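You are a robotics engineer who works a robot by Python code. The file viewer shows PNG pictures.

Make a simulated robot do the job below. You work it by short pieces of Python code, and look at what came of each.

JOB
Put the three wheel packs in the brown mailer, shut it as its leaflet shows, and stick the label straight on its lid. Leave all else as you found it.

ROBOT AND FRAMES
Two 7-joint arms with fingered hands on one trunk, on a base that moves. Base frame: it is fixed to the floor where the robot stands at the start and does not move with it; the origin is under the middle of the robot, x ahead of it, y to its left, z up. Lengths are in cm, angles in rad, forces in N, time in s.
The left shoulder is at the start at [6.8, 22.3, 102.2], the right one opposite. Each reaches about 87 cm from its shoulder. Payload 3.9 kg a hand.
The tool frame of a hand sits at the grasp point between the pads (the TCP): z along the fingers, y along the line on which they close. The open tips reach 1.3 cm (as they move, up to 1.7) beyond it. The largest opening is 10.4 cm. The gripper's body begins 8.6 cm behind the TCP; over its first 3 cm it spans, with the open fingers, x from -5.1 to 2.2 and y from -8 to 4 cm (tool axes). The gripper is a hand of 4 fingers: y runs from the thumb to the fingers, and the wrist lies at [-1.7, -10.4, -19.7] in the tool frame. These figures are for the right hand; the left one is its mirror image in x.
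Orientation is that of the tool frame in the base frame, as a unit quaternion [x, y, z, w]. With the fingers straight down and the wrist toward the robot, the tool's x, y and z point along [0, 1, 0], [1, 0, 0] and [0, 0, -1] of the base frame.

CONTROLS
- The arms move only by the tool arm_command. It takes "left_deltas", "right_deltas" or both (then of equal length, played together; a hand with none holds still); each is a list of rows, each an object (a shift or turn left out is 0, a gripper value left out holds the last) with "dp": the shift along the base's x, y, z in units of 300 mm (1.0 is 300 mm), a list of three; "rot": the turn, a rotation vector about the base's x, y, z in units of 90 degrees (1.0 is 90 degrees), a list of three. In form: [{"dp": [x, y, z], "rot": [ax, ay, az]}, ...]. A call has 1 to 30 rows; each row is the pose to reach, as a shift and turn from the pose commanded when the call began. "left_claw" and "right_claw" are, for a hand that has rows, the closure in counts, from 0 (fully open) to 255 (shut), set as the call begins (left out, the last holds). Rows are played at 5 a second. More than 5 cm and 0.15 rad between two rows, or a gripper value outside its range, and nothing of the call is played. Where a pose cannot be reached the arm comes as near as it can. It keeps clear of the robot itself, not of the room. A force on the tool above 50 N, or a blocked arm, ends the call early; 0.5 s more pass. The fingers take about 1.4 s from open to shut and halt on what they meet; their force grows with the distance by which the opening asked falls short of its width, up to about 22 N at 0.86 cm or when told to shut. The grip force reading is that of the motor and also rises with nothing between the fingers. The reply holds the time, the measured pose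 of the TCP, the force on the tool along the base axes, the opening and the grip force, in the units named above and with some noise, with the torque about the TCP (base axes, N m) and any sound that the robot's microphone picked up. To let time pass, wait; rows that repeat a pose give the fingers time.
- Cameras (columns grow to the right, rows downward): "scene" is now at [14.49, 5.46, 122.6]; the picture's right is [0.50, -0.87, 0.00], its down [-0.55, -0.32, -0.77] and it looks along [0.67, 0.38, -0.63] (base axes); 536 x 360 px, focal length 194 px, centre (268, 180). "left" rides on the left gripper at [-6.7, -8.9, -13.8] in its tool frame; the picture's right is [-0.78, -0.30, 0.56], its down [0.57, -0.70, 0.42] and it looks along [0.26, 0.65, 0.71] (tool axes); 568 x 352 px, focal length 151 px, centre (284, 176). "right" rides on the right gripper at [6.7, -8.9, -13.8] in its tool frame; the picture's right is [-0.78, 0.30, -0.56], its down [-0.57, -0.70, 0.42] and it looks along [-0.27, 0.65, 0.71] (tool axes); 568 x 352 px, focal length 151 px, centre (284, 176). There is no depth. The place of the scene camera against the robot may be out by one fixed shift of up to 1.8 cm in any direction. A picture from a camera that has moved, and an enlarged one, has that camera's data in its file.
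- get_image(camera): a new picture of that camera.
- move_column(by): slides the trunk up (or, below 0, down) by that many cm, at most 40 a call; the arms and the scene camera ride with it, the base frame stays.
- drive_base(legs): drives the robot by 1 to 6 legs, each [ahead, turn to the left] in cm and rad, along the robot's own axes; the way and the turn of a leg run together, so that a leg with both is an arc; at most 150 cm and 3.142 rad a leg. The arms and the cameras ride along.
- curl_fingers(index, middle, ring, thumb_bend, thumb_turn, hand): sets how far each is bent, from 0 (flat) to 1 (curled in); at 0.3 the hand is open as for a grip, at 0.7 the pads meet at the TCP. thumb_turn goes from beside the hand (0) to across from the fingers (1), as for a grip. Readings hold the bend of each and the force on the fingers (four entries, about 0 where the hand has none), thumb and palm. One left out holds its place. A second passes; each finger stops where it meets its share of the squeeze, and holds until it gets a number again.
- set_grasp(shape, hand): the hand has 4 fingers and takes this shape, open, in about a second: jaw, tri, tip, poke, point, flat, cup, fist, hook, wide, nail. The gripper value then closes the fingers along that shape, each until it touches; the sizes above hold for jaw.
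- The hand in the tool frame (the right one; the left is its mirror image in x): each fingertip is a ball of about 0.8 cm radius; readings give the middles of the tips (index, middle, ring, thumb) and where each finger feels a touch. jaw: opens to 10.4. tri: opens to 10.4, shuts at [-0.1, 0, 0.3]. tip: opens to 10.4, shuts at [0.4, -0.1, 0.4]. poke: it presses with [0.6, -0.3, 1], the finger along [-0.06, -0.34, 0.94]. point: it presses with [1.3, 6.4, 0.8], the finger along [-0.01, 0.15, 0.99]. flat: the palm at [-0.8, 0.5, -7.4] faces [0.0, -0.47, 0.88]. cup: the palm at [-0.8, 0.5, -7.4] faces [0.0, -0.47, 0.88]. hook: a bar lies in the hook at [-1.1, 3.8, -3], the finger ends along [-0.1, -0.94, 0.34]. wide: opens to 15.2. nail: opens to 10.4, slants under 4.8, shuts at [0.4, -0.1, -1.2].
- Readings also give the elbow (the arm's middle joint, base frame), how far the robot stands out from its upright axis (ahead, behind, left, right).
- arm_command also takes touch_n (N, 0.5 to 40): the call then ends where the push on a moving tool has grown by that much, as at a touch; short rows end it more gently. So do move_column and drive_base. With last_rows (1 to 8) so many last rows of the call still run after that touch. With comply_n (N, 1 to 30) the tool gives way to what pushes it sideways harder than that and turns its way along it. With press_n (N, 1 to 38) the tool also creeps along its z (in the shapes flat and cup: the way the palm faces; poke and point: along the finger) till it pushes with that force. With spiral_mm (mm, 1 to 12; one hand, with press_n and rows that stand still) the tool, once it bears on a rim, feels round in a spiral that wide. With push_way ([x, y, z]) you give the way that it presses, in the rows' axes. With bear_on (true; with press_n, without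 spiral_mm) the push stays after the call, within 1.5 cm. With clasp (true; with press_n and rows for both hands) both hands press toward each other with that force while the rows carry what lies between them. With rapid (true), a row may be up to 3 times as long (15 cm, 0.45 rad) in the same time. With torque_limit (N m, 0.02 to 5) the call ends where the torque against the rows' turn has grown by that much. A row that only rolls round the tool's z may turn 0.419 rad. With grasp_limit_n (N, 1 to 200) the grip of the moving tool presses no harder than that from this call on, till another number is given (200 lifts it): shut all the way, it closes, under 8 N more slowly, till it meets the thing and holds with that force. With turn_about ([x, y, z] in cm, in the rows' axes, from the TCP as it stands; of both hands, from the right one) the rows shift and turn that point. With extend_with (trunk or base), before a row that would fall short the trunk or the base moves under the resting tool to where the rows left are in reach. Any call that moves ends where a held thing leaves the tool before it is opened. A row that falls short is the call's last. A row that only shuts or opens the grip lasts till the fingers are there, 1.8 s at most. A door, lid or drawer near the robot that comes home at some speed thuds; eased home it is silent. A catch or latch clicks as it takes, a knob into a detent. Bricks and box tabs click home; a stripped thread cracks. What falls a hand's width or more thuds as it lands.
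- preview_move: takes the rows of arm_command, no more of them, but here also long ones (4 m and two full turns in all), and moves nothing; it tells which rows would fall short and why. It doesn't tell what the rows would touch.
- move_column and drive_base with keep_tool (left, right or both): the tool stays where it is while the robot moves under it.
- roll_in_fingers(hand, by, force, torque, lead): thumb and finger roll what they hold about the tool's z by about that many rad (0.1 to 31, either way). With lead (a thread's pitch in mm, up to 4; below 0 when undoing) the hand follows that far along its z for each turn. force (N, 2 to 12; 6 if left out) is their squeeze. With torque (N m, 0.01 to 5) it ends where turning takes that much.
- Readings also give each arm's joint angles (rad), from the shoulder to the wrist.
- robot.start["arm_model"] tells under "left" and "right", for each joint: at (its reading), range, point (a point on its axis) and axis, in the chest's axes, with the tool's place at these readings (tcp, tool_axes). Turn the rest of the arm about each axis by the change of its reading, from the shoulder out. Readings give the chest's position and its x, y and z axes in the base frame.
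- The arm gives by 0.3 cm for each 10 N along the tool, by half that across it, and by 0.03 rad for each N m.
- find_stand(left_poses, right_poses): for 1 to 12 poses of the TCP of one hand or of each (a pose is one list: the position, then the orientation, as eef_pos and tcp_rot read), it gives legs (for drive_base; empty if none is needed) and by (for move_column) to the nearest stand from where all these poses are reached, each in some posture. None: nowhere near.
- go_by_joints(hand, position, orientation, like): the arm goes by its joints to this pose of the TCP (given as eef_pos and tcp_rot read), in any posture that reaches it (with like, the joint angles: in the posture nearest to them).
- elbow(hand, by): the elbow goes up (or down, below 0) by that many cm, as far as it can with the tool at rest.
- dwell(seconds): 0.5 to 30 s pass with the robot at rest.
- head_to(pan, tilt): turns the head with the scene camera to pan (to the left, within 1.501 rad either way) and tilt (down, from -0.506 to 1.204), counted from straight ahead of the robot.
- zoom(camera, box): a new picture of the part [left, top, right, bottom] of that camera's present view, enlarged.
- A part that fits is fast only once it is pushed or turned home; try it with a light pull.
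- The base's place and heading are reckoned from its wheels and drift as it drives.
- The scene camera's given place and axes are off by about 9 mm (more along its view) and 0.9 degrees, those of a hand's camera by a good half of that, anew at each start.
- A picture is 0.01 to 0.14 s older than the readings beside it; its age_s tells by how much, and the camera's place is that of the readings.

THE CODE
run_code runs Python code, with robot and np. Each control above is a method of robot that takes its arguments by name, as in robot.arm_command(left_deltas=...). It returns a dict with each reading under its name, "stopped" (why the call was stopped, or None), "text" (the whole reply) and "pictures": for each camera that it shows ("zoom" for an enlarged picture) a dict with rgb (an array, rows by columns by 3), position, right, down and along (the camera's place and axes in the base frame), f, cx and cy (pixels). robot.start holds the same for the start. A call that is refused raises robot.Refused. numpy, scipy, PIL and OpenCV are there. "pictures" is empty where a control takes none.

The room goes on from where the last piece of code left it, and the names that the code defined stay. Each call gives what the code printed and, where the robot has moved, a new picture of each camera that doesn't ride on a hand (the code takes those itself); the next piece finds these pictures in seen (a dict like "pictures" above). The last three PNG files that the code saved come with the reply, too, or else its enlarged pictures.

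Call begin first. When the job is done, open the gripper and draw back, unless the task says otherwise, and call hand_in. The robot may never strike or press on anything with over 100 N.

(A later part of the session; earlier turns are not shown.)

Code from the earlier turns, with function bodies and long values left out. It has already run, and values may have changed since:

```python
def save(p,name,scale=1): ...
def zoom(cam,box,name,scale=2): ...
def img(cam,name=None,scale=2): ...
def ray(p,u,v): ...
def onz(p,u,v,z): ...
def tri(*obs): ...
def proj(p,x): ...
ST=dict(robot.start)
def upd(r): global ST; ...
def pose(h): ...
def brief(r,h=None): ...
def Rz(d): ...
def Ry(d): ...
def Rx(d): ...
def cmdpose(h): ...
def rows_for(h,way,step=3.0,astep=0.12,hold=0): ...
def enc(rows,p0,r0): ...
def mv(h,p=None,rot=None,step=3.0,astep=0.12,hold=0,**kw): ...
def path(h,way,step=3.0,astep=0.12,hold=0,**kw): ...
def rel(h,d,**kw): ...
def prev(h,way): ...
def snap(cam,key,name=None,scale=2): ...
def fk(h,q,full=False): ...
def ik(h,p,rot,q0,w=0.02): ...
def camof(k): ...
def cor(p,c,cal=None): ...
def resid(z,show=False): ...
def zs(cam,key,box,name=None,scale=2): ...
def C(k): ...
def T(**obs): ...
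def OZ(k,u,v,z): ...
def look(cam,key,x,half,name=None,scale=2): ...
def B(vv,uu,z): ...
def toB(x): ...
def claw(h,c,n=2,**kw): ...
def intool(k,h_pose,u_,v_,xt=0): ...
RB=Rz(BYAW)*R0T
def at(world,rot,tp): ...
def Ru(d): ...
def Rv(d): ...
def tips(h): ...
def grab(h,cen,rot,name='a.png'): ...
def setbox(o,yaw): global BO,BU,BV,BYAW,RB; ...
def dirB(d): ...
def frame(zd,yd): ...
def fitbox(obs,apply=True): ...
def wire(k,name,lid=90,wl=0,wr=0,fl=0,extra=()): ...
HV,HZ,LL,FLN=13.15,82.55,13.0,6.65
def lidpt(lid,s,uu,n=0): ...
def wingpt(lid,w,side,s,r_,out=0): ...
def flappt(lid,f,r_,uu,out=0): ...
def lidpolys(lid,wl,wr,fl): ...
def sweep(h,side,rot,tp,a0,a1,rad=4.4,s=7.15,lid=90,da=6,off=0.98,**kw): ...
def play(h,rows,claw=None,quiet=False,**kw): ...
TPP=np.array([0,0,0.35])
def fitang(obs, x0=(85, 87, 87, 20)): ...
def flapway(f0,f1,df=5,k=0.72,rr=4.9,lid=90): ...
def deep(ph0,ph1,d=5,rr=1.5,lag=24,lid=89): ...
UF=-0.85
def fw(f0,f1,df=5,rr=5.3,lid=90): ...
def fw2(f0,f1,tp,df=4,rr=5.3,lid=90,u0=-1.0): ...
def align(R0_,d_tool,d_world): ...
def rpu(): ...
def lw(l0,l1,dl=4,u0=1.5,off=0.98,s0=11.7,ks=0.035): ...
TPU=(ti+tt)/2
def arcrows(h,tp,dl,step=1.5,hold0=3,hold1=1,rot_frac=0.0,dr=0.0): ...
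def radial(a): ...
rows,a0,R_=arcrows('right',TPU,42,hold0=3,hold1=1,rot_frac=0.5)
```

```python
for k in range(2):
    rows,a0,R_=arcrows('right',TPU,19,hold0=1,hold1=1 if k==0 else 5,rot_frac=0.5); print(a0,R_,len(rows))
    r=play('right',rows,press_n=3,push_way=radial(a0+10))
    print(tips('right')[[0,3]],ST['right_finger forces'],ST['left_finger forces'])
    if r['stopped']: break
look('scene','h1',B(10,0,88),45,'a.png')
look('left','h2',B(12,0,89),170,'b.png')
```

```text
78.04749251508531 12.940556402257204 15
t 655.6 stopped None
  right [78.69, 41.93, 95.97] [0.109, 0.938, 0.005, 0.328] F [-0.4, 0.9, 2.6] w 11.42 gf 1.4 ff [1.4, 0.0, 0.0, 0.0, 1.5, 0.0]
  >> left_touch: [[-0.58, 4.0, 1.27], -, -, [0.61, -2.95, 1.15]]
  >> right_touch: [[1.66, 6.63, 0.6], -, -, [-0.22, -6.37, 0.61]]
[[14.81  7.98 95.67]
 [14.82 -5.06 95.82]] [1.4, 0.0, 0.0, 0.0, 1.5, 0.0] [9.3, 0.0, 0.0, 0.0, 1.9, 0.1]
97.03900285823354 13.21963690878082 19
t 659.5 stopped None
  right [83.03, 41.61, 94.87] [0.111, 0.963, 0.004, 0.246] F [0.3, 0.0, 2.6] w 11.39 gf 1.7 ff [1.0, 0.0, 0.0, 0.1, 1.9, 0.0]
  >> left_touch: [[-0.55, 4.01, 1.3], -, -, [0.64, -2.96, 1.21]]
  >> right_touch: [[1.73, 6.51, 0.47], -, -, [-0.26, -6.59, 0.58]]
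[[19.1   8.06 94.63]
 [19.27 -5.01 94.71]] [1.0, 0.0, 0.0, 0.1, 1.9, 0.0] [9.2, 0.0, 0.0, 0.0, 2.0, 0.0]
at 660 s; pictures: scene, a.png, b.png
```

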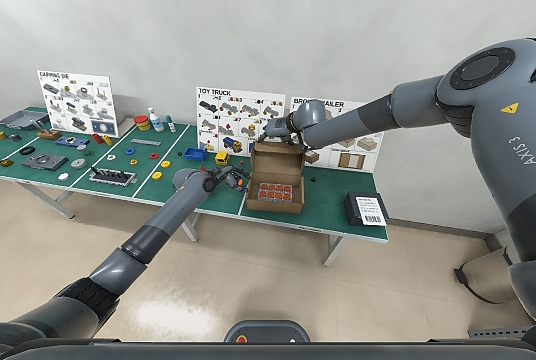

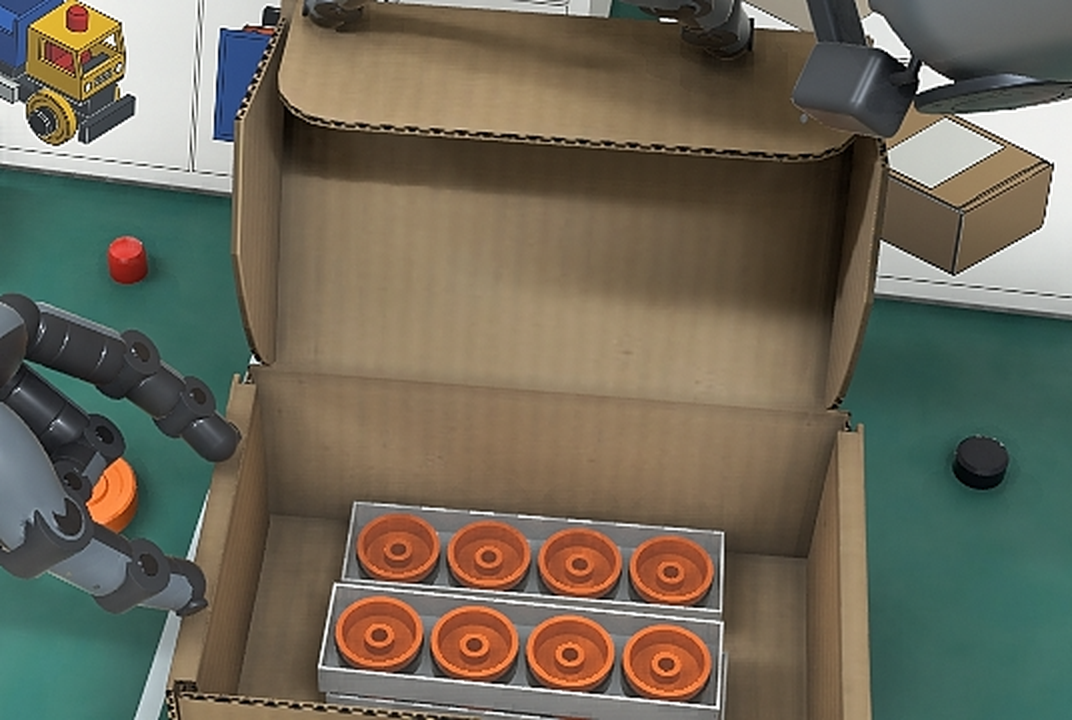

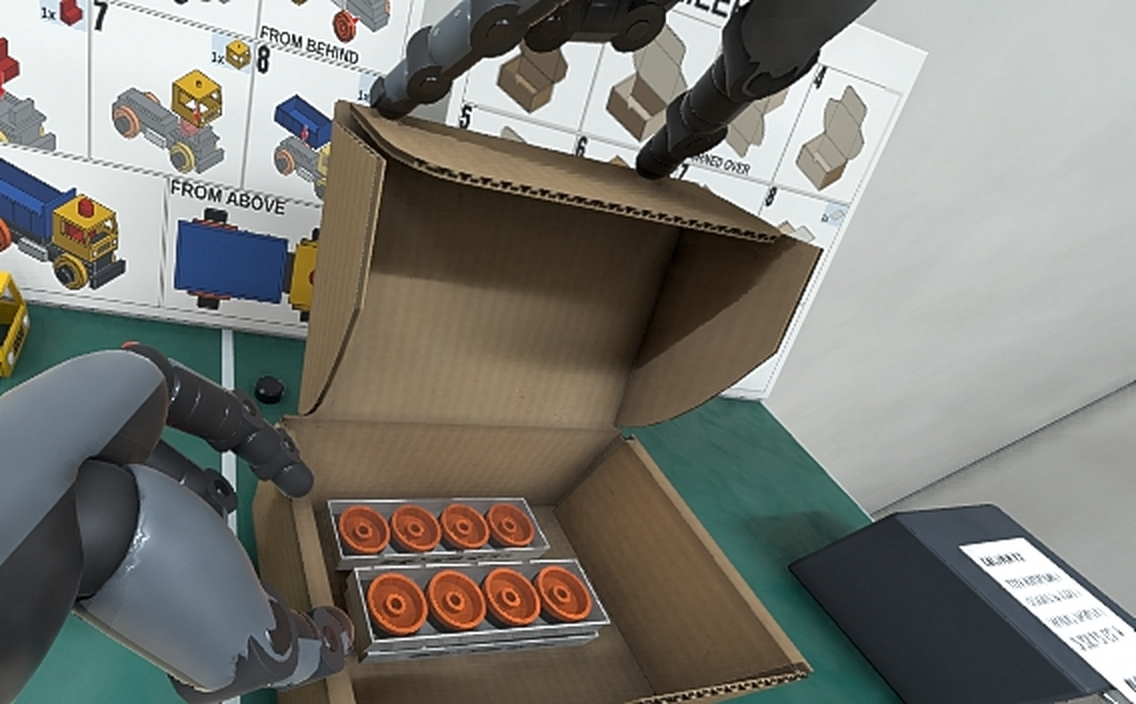

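```python
rows,a0,R_=arcrows('right',TPU,-34,step=2.0,hold0=0,hold1=0,rot_frac=0.5,dr=0.6)
r=play('right',rows)
print(tips('right')[[0,3]],ST['right_finger forces'],ST['left_finger forces'])
r=rel('right',[-1,0,3.5],step=0.8)
r=rel('right',[-12,0,2],step=2.5)
look('scene','h1',B(10,0,88),45,'a.png')
look('left','h2',B(10,0,89),170,'b.png')
```

```text
t 662.2 stopped stopped in row 12 (right hand): the held thing left the tool; the commanded pose is now the measured one
  right [78.53, 41.78, 96.37] [0.108, 0.938, 0.008, 0.328] F [-0.6, -0.1, 0.3] w 11.39 gf 0.2 ff [0.0, 0.1, 0.1, 0.0, 0.3, 0.0]
  >> left_touch: [[-0.66, 3.88, 1.35], -, -, [0.57, -2.98, 1.16]]
  >> stopped in row 12 (right hand): the held thing left the tool; the commanded pose is now the measured one
[[14.72  7.59 96.11]
 [14.56 -5.24 96.04]] [0.0, 0.1, 0.1, 0.0, 0.3, 0.0] [9.2, 0.1, 0.1, 0.0, 2.1, 0.0]
t 663.7 stopped None
  right [77.59, 41.87, 99.87] [0.107, 0.938, 0.007, 0.328] F [0.0, 0.0, -0.2] w 11.44 gf 0.1 ff [0.1, 0.0, 0.0, 0.0, 0.1, 0.0]
  >> left_touch: [[-0.58, 3.85, 1.33], -, -, [0.6, -2.93, 1.2]]
t 665.3 stopped None
  right [65.67, 41.86, 101.86] [0.108, 0.938, 0.006, 0.328] F [-0.2, -0.2, 0.3] w 11.44 gf 0.0 ff [0.0, 0.0, 0.0, 0.1, 0.0, 0.0]
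  >> left_touch: [[-0.63, 3.88, 1.24], -, -, [0.59, -2.96, 1.21]]
at 665 s; pictures: scene, a.png, b.png
```

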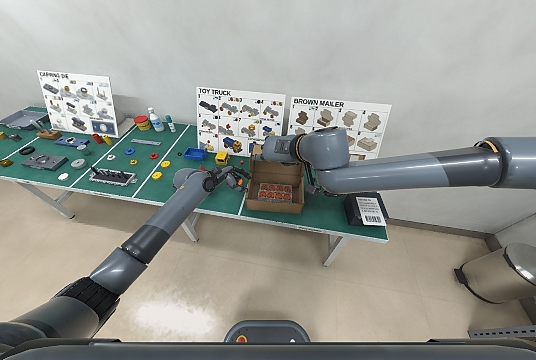

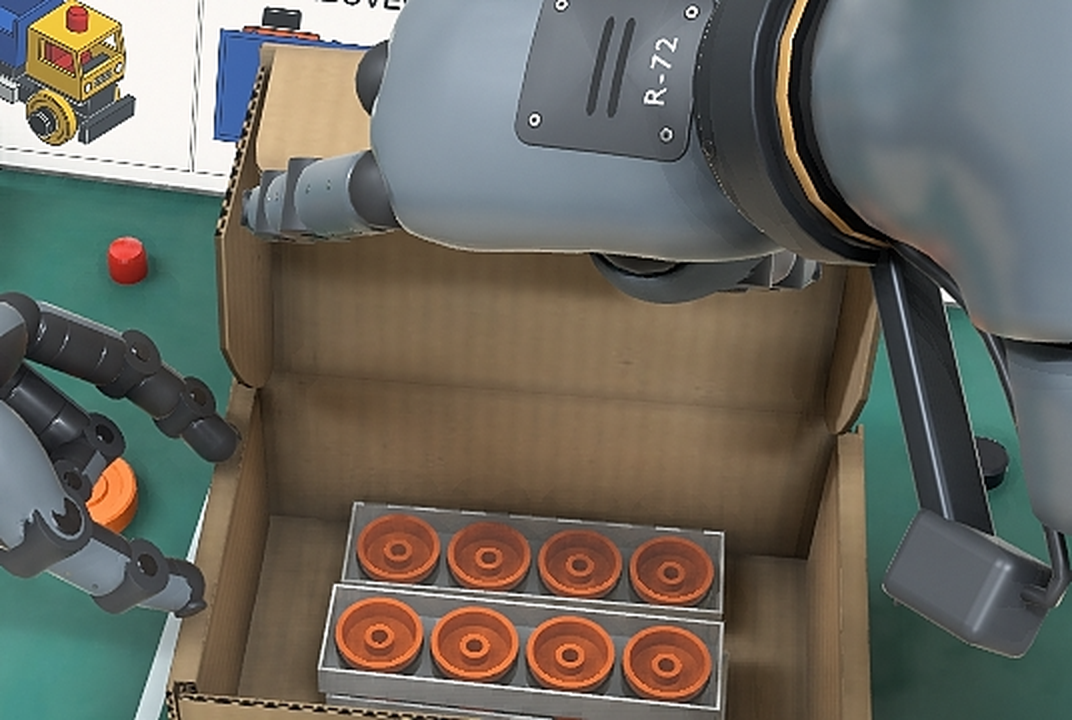

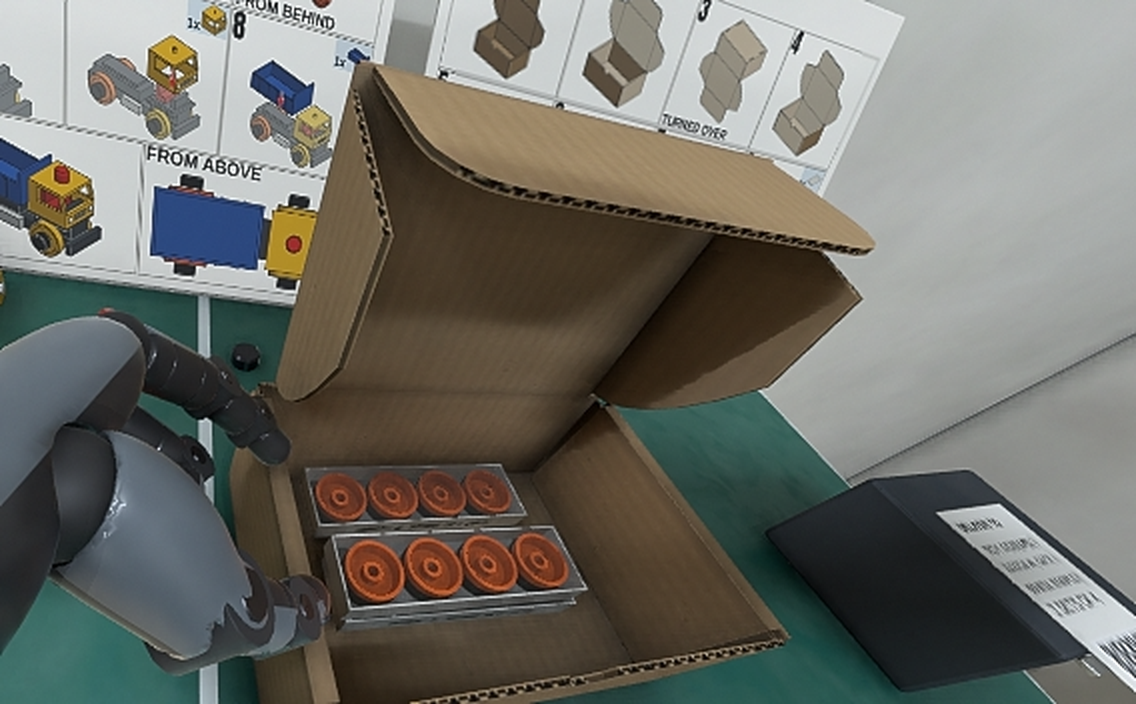

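```python
wire('h2','b.png',100,86,86,98)
wire('h1','a.png',100,86,86,98)
print(ST['right_joint angles'],ST['right_elbow'])
```

```text
[1.314, 1.155, -1.62, 2.208, 0.314, -0.607, 0.513] [40.44, 1.23, 125.53]
at 665 s; pictures: b.png, a.png
```

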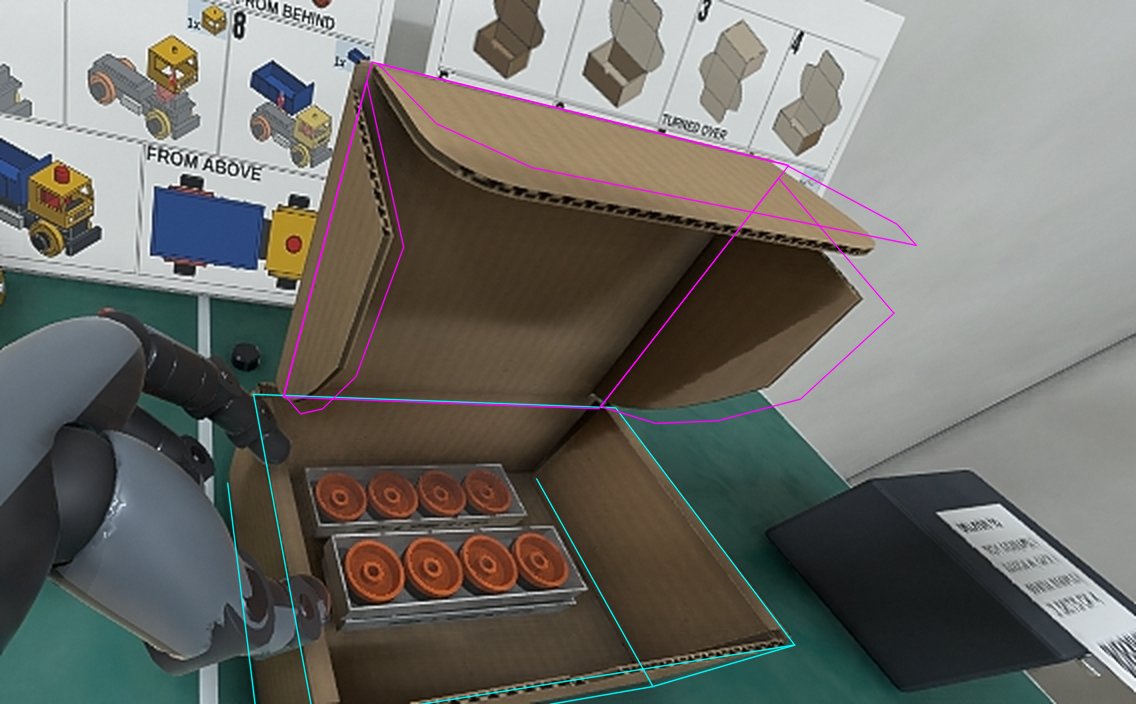

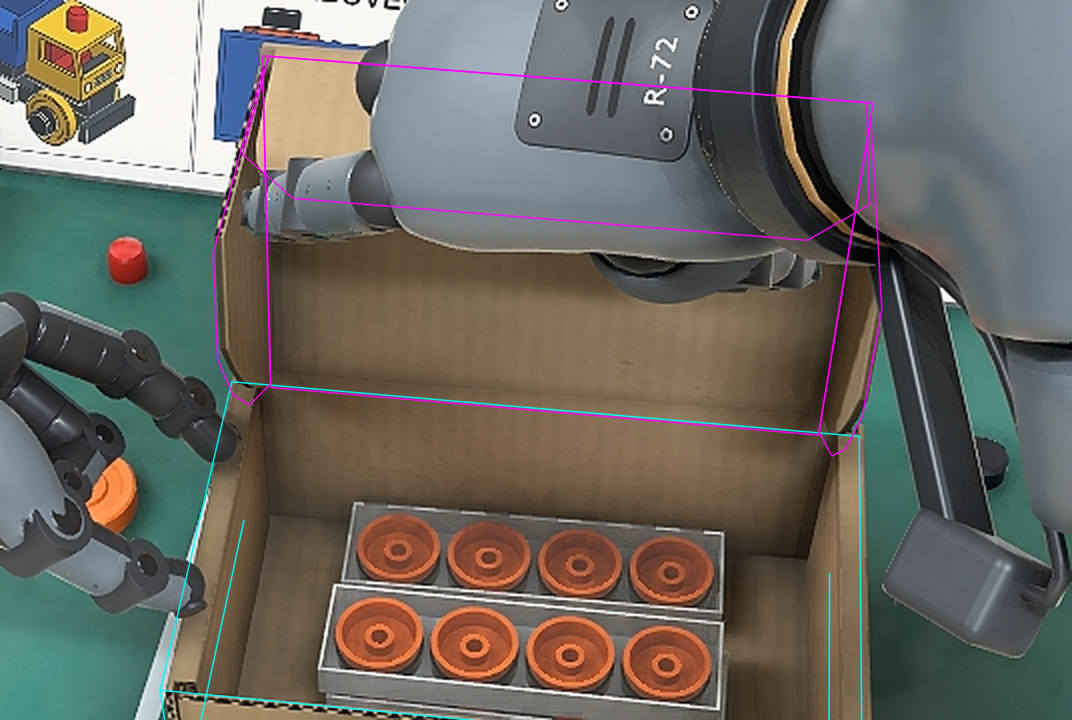

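```python
z=fitang([('h2','cL',(368,66)),('h2','wL',(390,235)),('h2','wR',(860,298)),('h2','fe',(500,187)),('h2','fe',(800,243)),('h1','cL',(265,50))],(100,86,86,100))
print(flappt(z[0],z[3],0,0),flappt(z[0],z[3],6.65,0))
r=rel('right',[-6,0,2],step=2.5)
r=upd(robot.set_grasp(shape='jaw',hand='right')); brief(r,'right')
print(ST['left_finger forces'])
lid,fl=z[0],z[3]
ph=90-(lid-fl)  # pitch from straight down
print(ph)
for ph in (85,80,60,30,10,0):
    print(ph); prev('right',[(at(B(*flappt(lid,fl,7,UF)),Ru(-80)*RB,TPP),Ru(-80)*RB),(at(B(*flappt(lid,fl,1.5,UF)),Ru(-ph)*RB,TPP),Ru(-ph)*RB)])
print(RB.as_quat(), (Ru(-80)*RB).as_matrix())
```

```text
lid,wl,wr,fl [101.5  83.4 100.4 105. ] maxres 0.12
[15.752  0.    95.287] [ 9.115  0.    94.886]
t 666.4 stopped None
  right [59.49, 41.69, 103.71] [0.108, 0.939, 0.008, 0.327] F [0.3, 0.3, -0.6] w 11.44 gf 0.0 ff [0.0, 0.0, 0.0, 0.0, 0.0, 0.0]
  >> left_touch: [[-0.66, 3.88, 1.31], -, -, [0.62, -2.9, 1.22]]
t 667.3 stopped None
  right [59.53, 41.74, 103.71] [0.108, 0.938, 0.007, 0.329] F [0.0, -0.1, 0.5] w 9.44 gf 0.1 ff [0.0, 0.0, 0.0, 0.1, 0.0, 0.0]
  >> left_touch: [[-0.55, 3.93, 1.29], -, -, [0.6, -2.86, 1.21]]
[8.6, 0.0, 0.0, 0.0, 2.1, 0.0]
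93.45278683909716
85
every row is in reach
right fingertips at the last pose, as now bent (base frame): [[78.3, 41.3, 101.1], [78.2, 39.0, 101.2], [77.6, 36.6, 101.1], [77.0, 40.2, 89.4]]
80
every row is in reach
right fingertips at the last pose, as now bent (base frame): [[78.8, 41.2, 101.0], [78.7, 38.9, 101.1], [78.1, 36.6, 101.2], [76.4, 40.2, 89.4]]
60
every row is in reach
right fingertips at the last pose, as now bent (base frame): [[80.7, 41.0, 100.3], [80.7, 38.7, 100.5], [80.1, 36.4, 100.7], [74.5, 40.4, 90.2]]
30
every row is in reach
right fingertips at the last pose, as now bent (base frame): [[82.8, 40.8, 98.2], [82.9, 38.5, 98.2], [82.4, 36.2, 98.6], [72.4, 40.6, 92.5]]
10
every row is in reach
right fingertips at the last pose, as now bent (base frame): [[83.5, 40.8, 96.3], [83.5, 38.5, 96.3], [83.3, 36.1, 96.7], [71.8, 40.6, 94.5]]
0
every row is in reach
right fingertips at the last pose, as now bent (base frame): [[83.6, 40.8, 95.3], [83.6, 38.5, 95.2], [83.4, 36.1, 95.6], [71.8, 40.6, 95.6]]
[0.739 0.674 0.    0.   ] [[ 0.091  0.173  0.981]
 [ 0.996 -0.016 -0.09 ]
 [-0.     0.985 -0.174]]
at 668 s; pictures: scene
```

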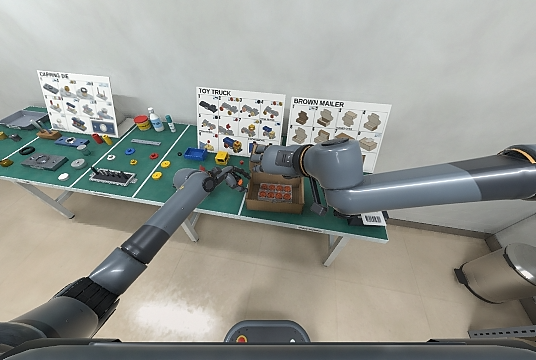

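```python
LID,FL=102,104
R80=Ru(-80)*RB
r=claw('right',150,n=3)
pre=at(B(*flappt(LID,FL,10.5,UF))+np.array([0,0,0.3]),R80,TPP)
r=path('right',[(np.array([62,41.3,104]),Ru(-55)*RB),(pre+np.array([-1,0,3]),R80),(pre,R80)],step=2.0,astep=0.1,hold=1)
print(tips('right'),ST['right_joint angles'])
look('left','h2',B(8,0,91),190,'b.png')
p=img('right'); save(p,'c.png',2)
```

```text
t 671.6 stopped None
  right [59.54, 41.73, 103.7] [0.108, 0.939, 0.008, 0.327] F [0.4, 0.4, -0.1] w 4.31 gf 0.0 ff [0.1, 0.0, 0.0, 0.1, 0.0, 0.0]
  >> left_touch: [[-0.59, 3.88, 1.26], -, -, [0.57, -2.93, 1.23]]
t 676.4 stopped None
  right [68.53, 41.02, 95.33] [0.565, 0.518, 0.432, 0.476] F [-0.2, 0.2, -0.3] w 4.31 gf 0.0 ff [0.0, 0.0, 0.0, 0.0, 0.0, 0.1]
  >> left_touch: [[-0.57, 3.95, 1.27], -, -, [0.58, -2.95, 1.21]]
[[ 5.9   0.27 98.2 ]
 [ 5.94 -1.77 98.07]
 [ 5.58 -3.86 98.22]
 [ 4.78 -0.75 92.26]] [0.707, 0.496, -1.529, 1.346, -1.234, -1.627, 2.182]
at 676 s; pictures: scene, b.png, c.png
```

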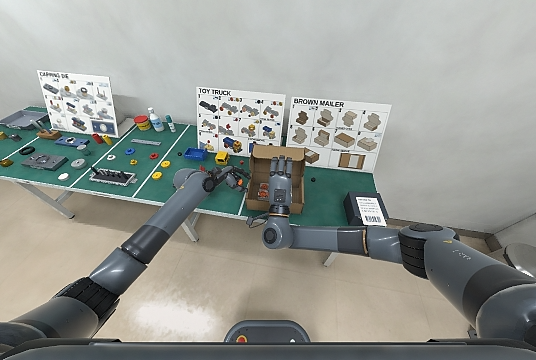

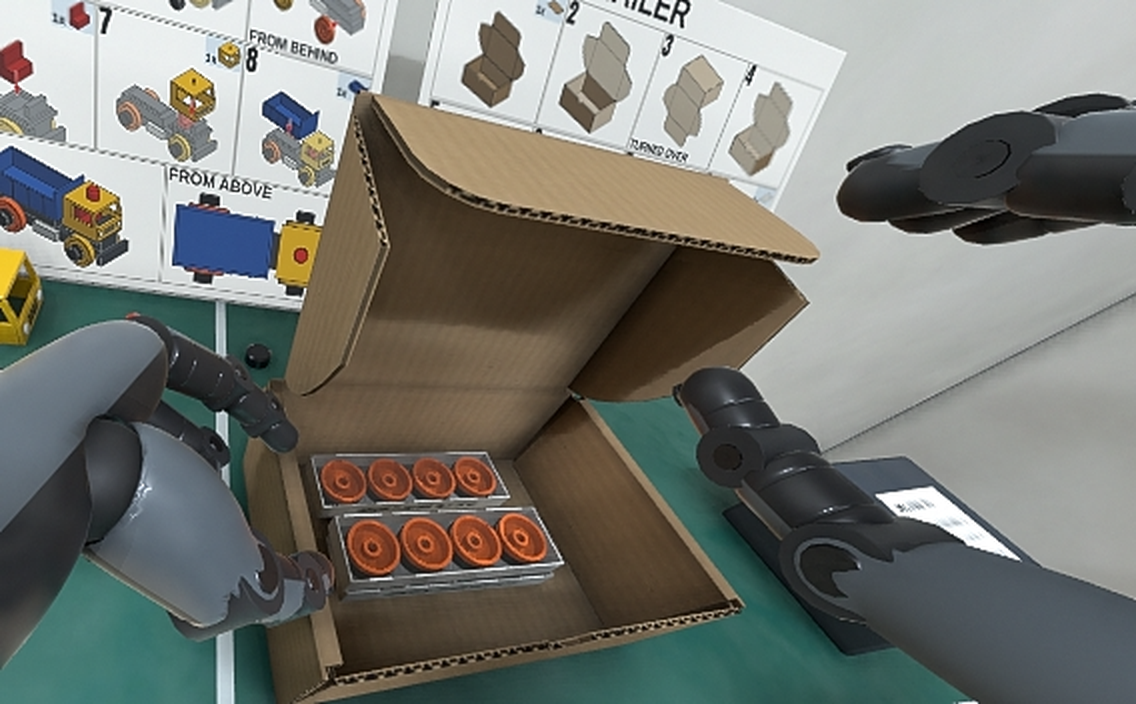

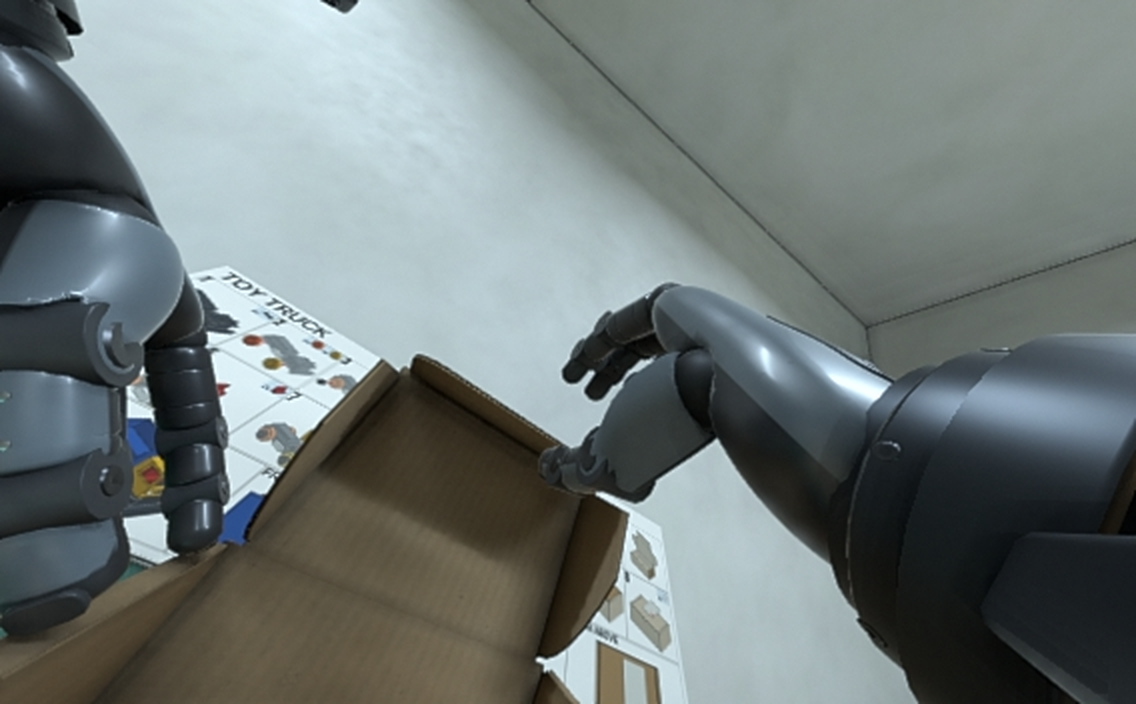

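```python
z=fitang([('h2','cL',(368,96)),('h2','wL',(387,243)),('h2','wR',(808,303)),('h2','fe',(500,205)),('h2','fe',(780,256))],(102,86,86,104))
LID,FL=z[0],z[3]
tgt=at(B(*flappt(LID,FL,1.9,UF)),R80,TPP)
prev('right',[(tgt,R80)]+[(at(B(*flappt(LID,max(2,ph+LID-90+24),1.9,UF)),Ru(-ph)*RB,TPP),Ru(-ph)*RB) for ph in (60,40,20,5)])
r=mv('right',tgt,R80,step=0.6,touch_n=2.5)
print(tips('right'),ST['right_joint angles'])
look('left','h2',B(10,0,91),190,'b.png')
```

```text
lid,wl,wr,fl [102.1  82.3 100.3 105. ] maxres 0.1
every row is in reach
right fingertips at the last pose, as now bent (base frame): [[81.3, 40.5, 97.2], [81.1, 38.5, 97.2], [80.9, 36.4, 97.5], [75.3, 40.1, 96.8]]
t 680.2 stopped None
  right [76.99, 39.96, 95.36] [0.568, 0.517, 0.433, 0.473] F [-0.4, 0.8, -0.3] w 4.31 gf 0.2 ff [0.0, 0.0, 0.0, 0.0, 0.0, 0.0]
  >> left_touch: [[-0.6, 3.91, 1.34], -, -, [0.64, -2.87, 1.21]]
[[14.44 -0.04 98.23]
 [14.47 -2.08 98.09]
 [14.11 -4.17 98.23]
 [13.29 -1.01 92.29]] [0.803, 0.422, -1.491, 1.072, -1.166, -1.484, 2.34]
at 680 s; pictures: scene, b.png
```

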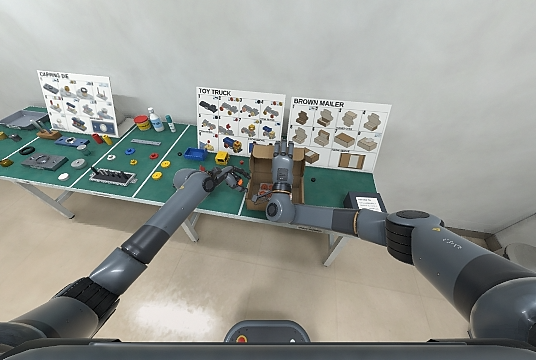

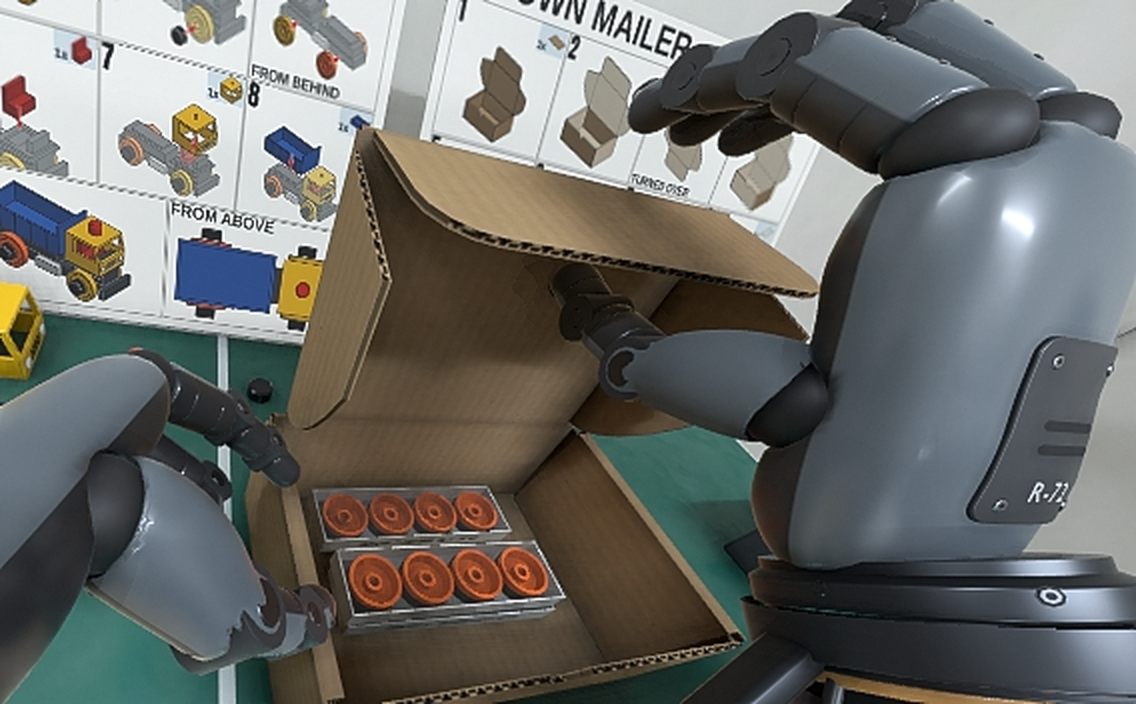

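```python
r=claw('right',255,n=3,grasp_limit_n=13)
print(tips('right'),ST['right_touch'])
def undeep(ph0,ph1,lag0,lag1,rr=1.9,d=4):
    n=int(np.ceil(abs(ph1-ph0)/d)); rows=[]
    for i in range(1,n+1):
        ph=ph0+(ph1-ph0)*i/n; lag=lag0+(lag1-lag0)*min(1,abs(ph-ph0)/20)
        rows.append((at(B(*flappt(LID,ph+LID-90+lag,rr,UF)),Ru(-ph)*RB,TPP),Ru(-ph)*RB))
    return rows
r=play('right',undeep(80,44,13,24)+undeep(48,44,24,24))
print(tips('right'),ST['right_touch'],ST['left_finger forces'],ST['right_wrist_torque'])
look('left','h2',B(10,0,91),190,'b.png')
look('scene','h1',B(10,0,88),45,'a.png')
```

```text
t 682.7 stopped None
  right [76.98, 39.96, 95.39] [0.567, 0.516, 0.432, 0.474] F [0.1, -0.1, 0.7] w 0.1 gf 13.1 ff [4.5, 5.0, 2.8, 0.1, 11.6, 0.1]
  >> left_touch: [[-0.63, 3.86, 1.26], -, -, [0.63, -2.91, 1.2]]
  >> right_touch: [[0.75, 0.04, 0.41], [-1.1, -0.03, 0.49], [-2.95, -0.04, 0.08], [-0.03, -0.33, 0.12]]
[[13.94 -0.18 95.89]
 [14.08 -2.   95.81]
 [13.67 -3.97 95.87]
 [13.73 -0.91 94.52]] [[0.75, 0.04, 0.41], [-1.1, -0.03, 0.49], [-2.95, -0.04, 0.08], [-0.03, -0.33, 0.12]]
t 684.9 stopped None
  right [77.39, 39.95, 96.57] [0.681, 0.625, 0.257, 0.281] F [1.8, -1.9, 6.2] w 0.07 gf 13.0 ff [7.0, 8.5, 4.3, 0.1, 13.2, 0.0]
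  >> left_touch: [[-0.55, 3.9, 1.37], -, -, [0.66, -2.95, 1.13]]
  >> right_touch: [[0.66, 0.08, 0.54], [-1.08, 0.14, 0.69], [-3.01, -0.01, 0.18], [0.02, -0.29, 0.11]]
[[14.56 -0.15 96.78]
 [14.79 -1.98 96.79]
 [14.56 -3.98 97.04]
 [13.5  -0.9  95.84]] [[0.66, 0.08, 0.54], [-1.08, 0.14, 0.69], [-3.01, -0.01, 0.18], [0.02, -0.29, 0.11]] [8.6, 0.0, 0.0, 0.0, 2.9, 0.1] [-0.17, -0.19, 0.05]
at 685 s; pictures: scene, b.png, a.png
```

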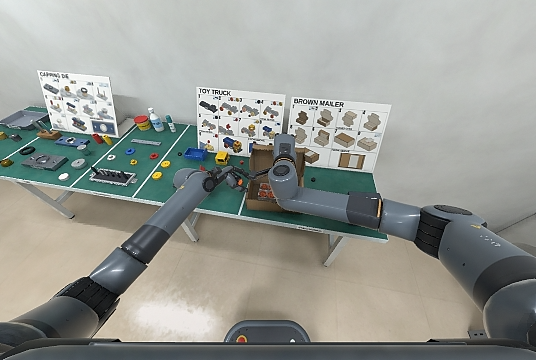

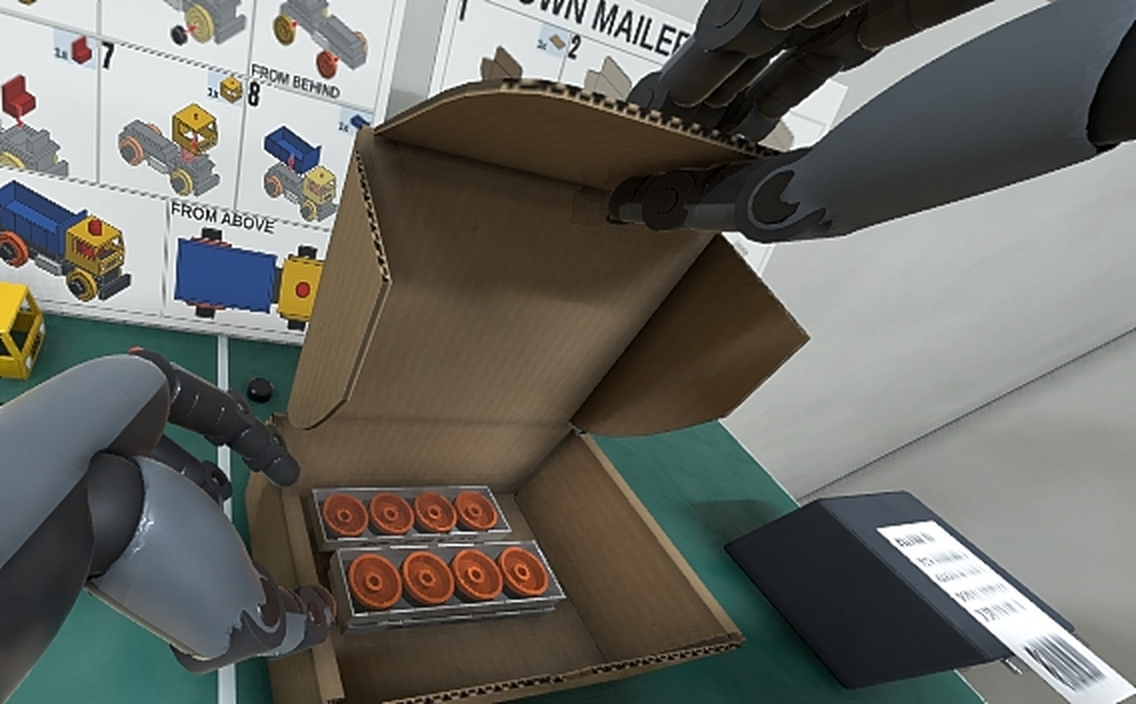

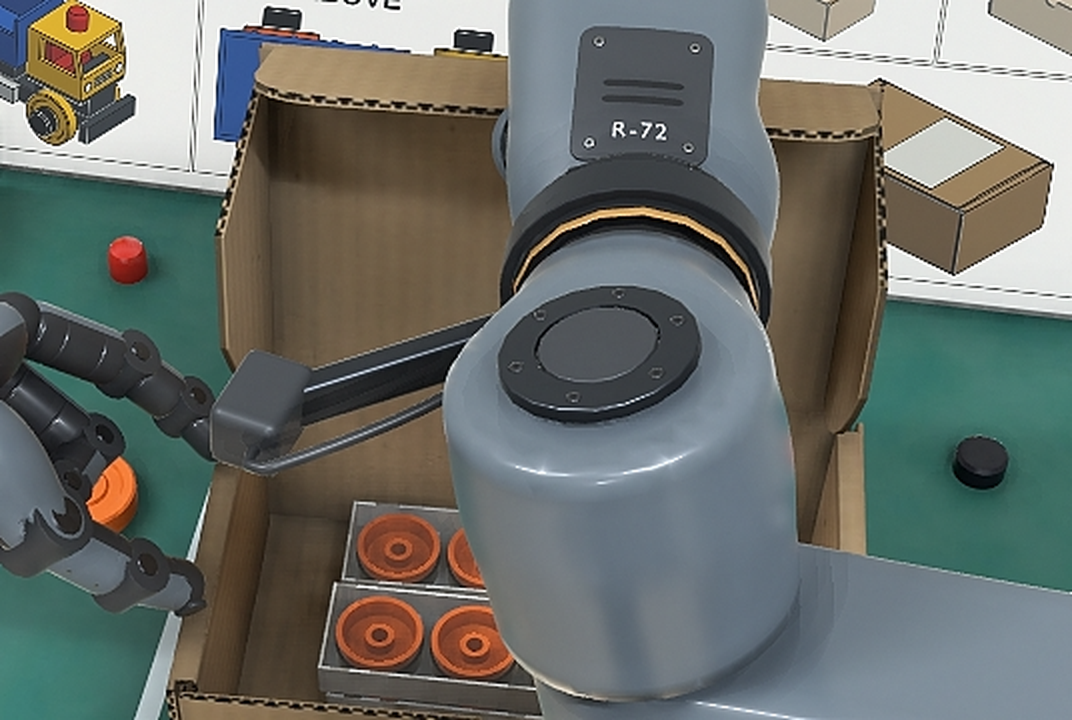

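```python
z=fitang([('h2','cL',(368,130)),('h2','wL',(388,278)),('h2','wR',(808,338)),('h2','fe',(540,89)),('h2','fe',(700,134))],(102,86,86,80))
rows=undeep(44,18,24,24)
rows=[(p+np.array([0,0,0.1]),q) for p,q in rows]
r=play('right',rows+rows[-1:]*2)
print(tips('right'),ST['right_touch'],ST['left_finger forces'],ST['right_wrist_torque'])
look('left','h2',B(10,0,94),190,'b.png')
look('scene','h1',B(10,0,92),45,'a.png')
```

```text
lid,wl,wr,fl [102.1  82.2 100.5  76.9] maxres 0.09
t 686.7 stopped None
  right [77.72, 39.88, 97.4] [0.729, 0.665, 0.105, 0.119] F [1.4, -2.0, 10.5] w 0.08 gf 12.8 ff [7.0, 9.1, 4.6, 0.0, 13.0, 0.1]
  >> left_touch: [[-0.62, 4.03, 1.34], -, -, [0.54, -2.93, 1.18]]
  >> right_touch: [[0.7, 0.14, 0.48], [-1.18, 0.21, 0.66], [-3.01, 0.08, 0.17], [0.0, -0.25, 0.1]]
[[14.94 -0.19 97.33]
 [15.14 -2.02 97.25]
 [15.02 -4.02 97.59]
 [13.59 -0.95 96.86]] [[0.7, 0.14, 0.48], [-1.18, 0.21, 0.66], [-3.01, 0.08, 0.17], [0.0, -0.25, 0.1]] [8.0, 0.0, 0.1, 0.0, 3.0, 0.0] [-0.2, -0.27, 0.16]
at 687 s; pictures: scene, b.png, a.png
```

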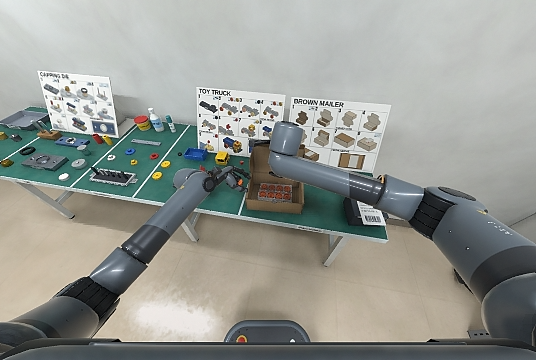

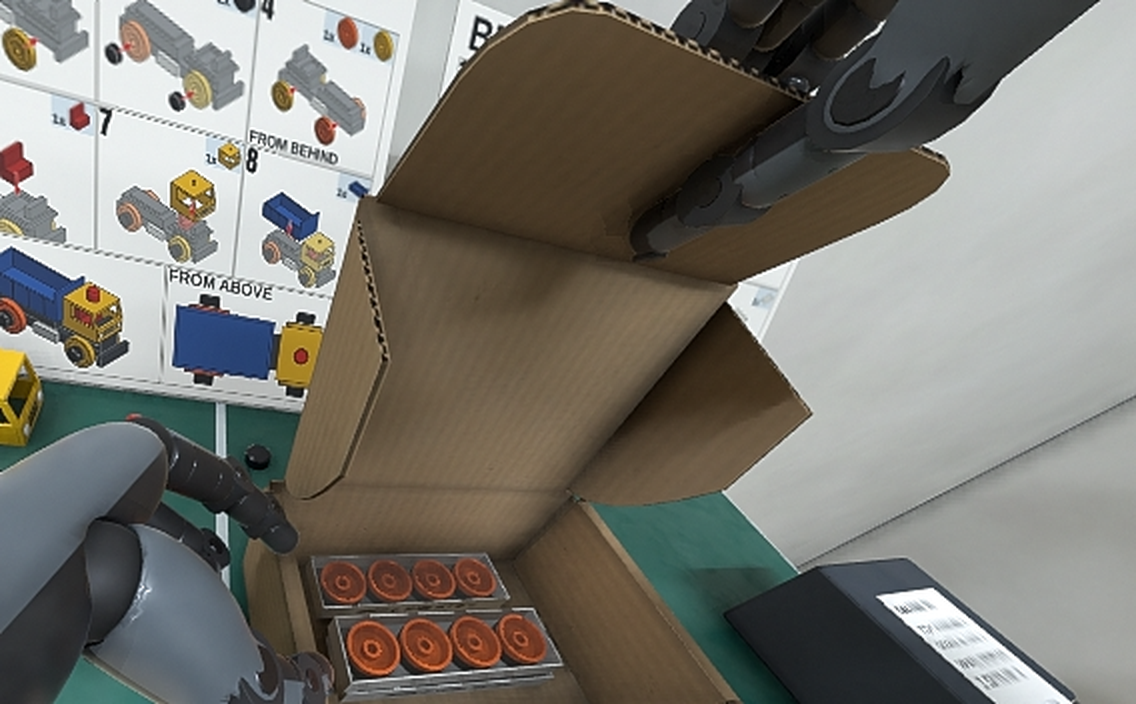

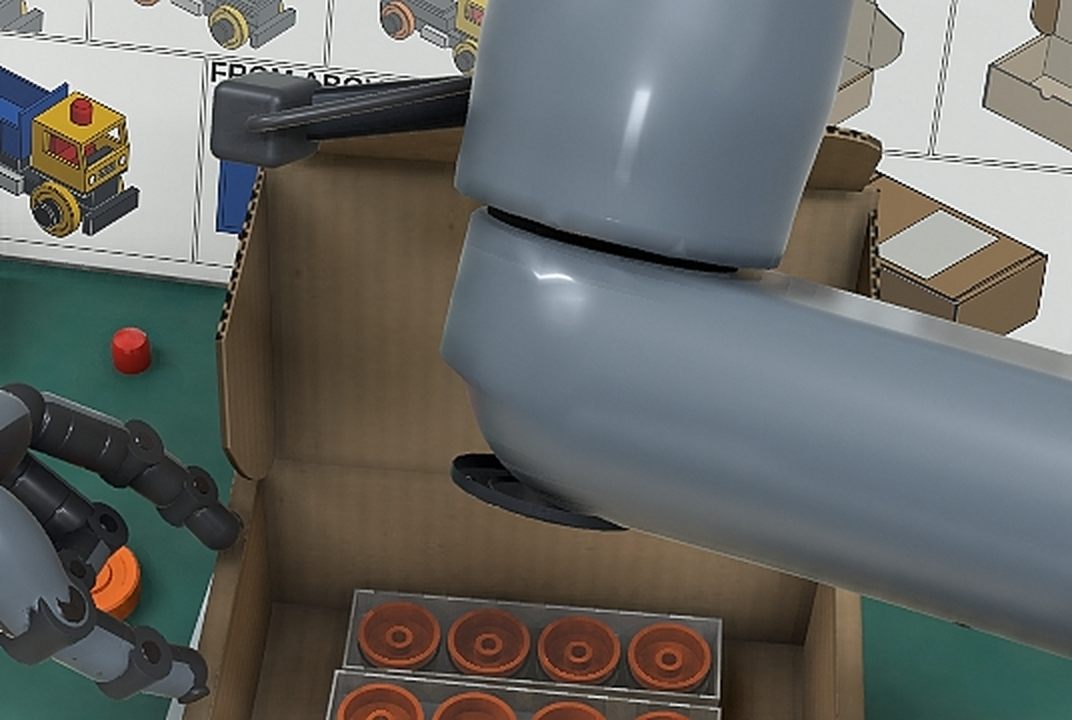

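```python
z=fitang([('h2','cL',(368,198)),('h2','wL',(388,358)),('h2','wR',(811,412)),('h2','fe',(620,13)),('h2','fe',(780,86))],(102,86,86,60))
r=upd(robot.dwell(seconds=2))
rows=undeep(18,56,24,10,rr=2.0)
r=play('right',rows+rows[-1:])
print(tips('right'),ST['right_touch'],ST['left_finger forces'],ST['right_wrist_torque'])
r=claw('right',140,n=4)
print(ST['right_touch'])
look('left','h2',B(10,0,94),190,'b.png')
```

```text
lid,wl,wr,fl [100.4  82.4 100.7  49.8] maxres 0.12
t 691.1 stopped None
  right [77.23, 39.96, 96.17] [0.654, 0.596, 0.315, 0.342] F [1.3, -4.5, 9.0] w 0.07 gf 13.3 ff [7.0, 9.1, 3.5, 0.0, 10.9, 0.0]
  >> left_touch: [[-0.57, 4.0, 1.35], -, -, [0.61, -2.92, 1.19]]
  >> right_touch: [[0.63, 0.25, 0.55], [-1.07, 0.19, 0.62], [-3.04, 0.09, 0.12], [0.0, -0.32, 0.1]]
[[14.52 -0.15 96.48]
 [14.57 -1.99 96.52]
 [14.13 -3.9  96.68]
 [13.57 -0.91 95.29]] [[0.63, 0.25, 0.55], [-1.07, 0.19, 0.62], [-3.04, 0.09, 0.12], [0.0, -0.32, 0.1]] [7.9, 0.0, 0.0, 0.0, 3.0, 0.1] [-0.17, -0.15, 0.09]
t 694.5 stopped None
  right [77.39, 39.89, 96.41] [0.651, 0.597, 0.317, 0.347] F [1.0, -0.2, -0.2] w 4.69 gf 0.0 ff [0.0, 0.0, 0.0, 0.0, 0.0, 0.0]
  >> left_touch: [[-0.5, 3.84, 1.29], -, -, [0.57, -3.04, 1.24]]
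[[0.63, 0.25, 0.55], [-1.07, 0.19, 0.62], [-3.04, 0.09, 0.12], [0.0, -0.32, 0.1]]
at 695 s; pictures: scene, b.png
```

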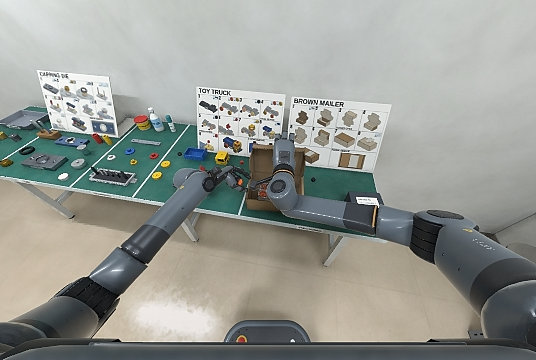

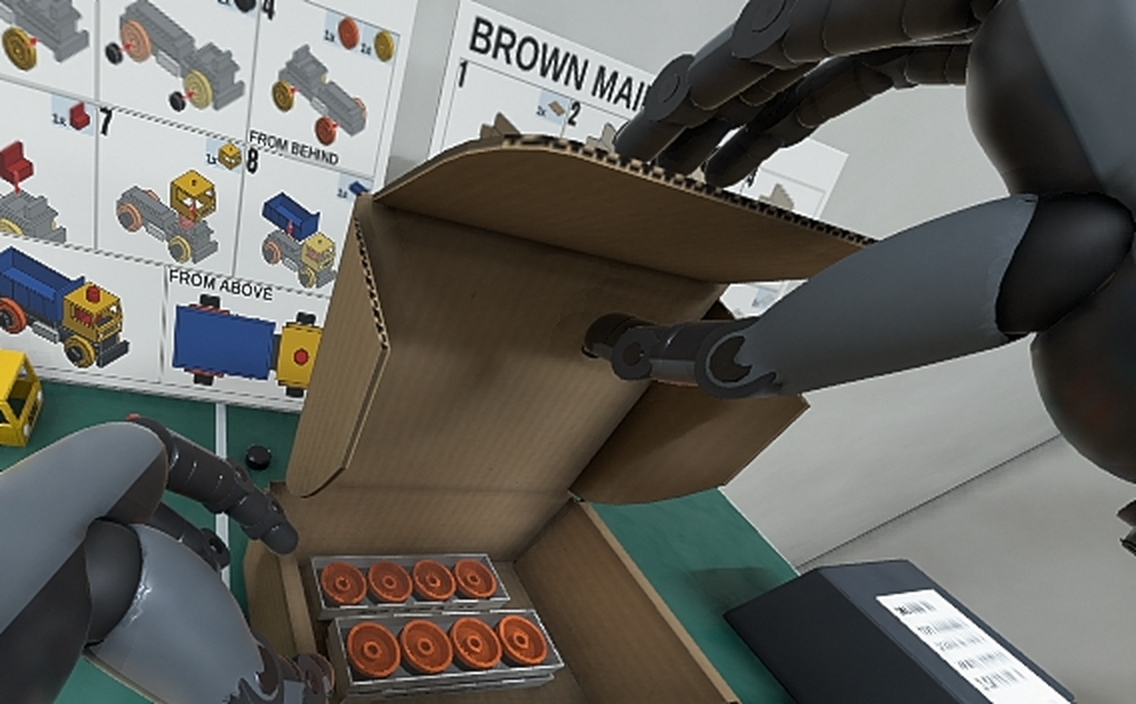

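```python
z=fitang([('h2','cL',(366,197)),('h2','wL',(388,345)),('h2','wR',(808,404)),('h2','fe',(540,143)),('h2','fe',(860,240))],(102,86,86,75))
r=upd(robot.dwell(seconds=10))
look('left','h2',B(10,0,94),190,'b.png')
```

```text
lid,wl,wr,fl [102.5  82.5 100.6  75. ] maxres 0.1
at 705 s; pictures: scene, b.png
```

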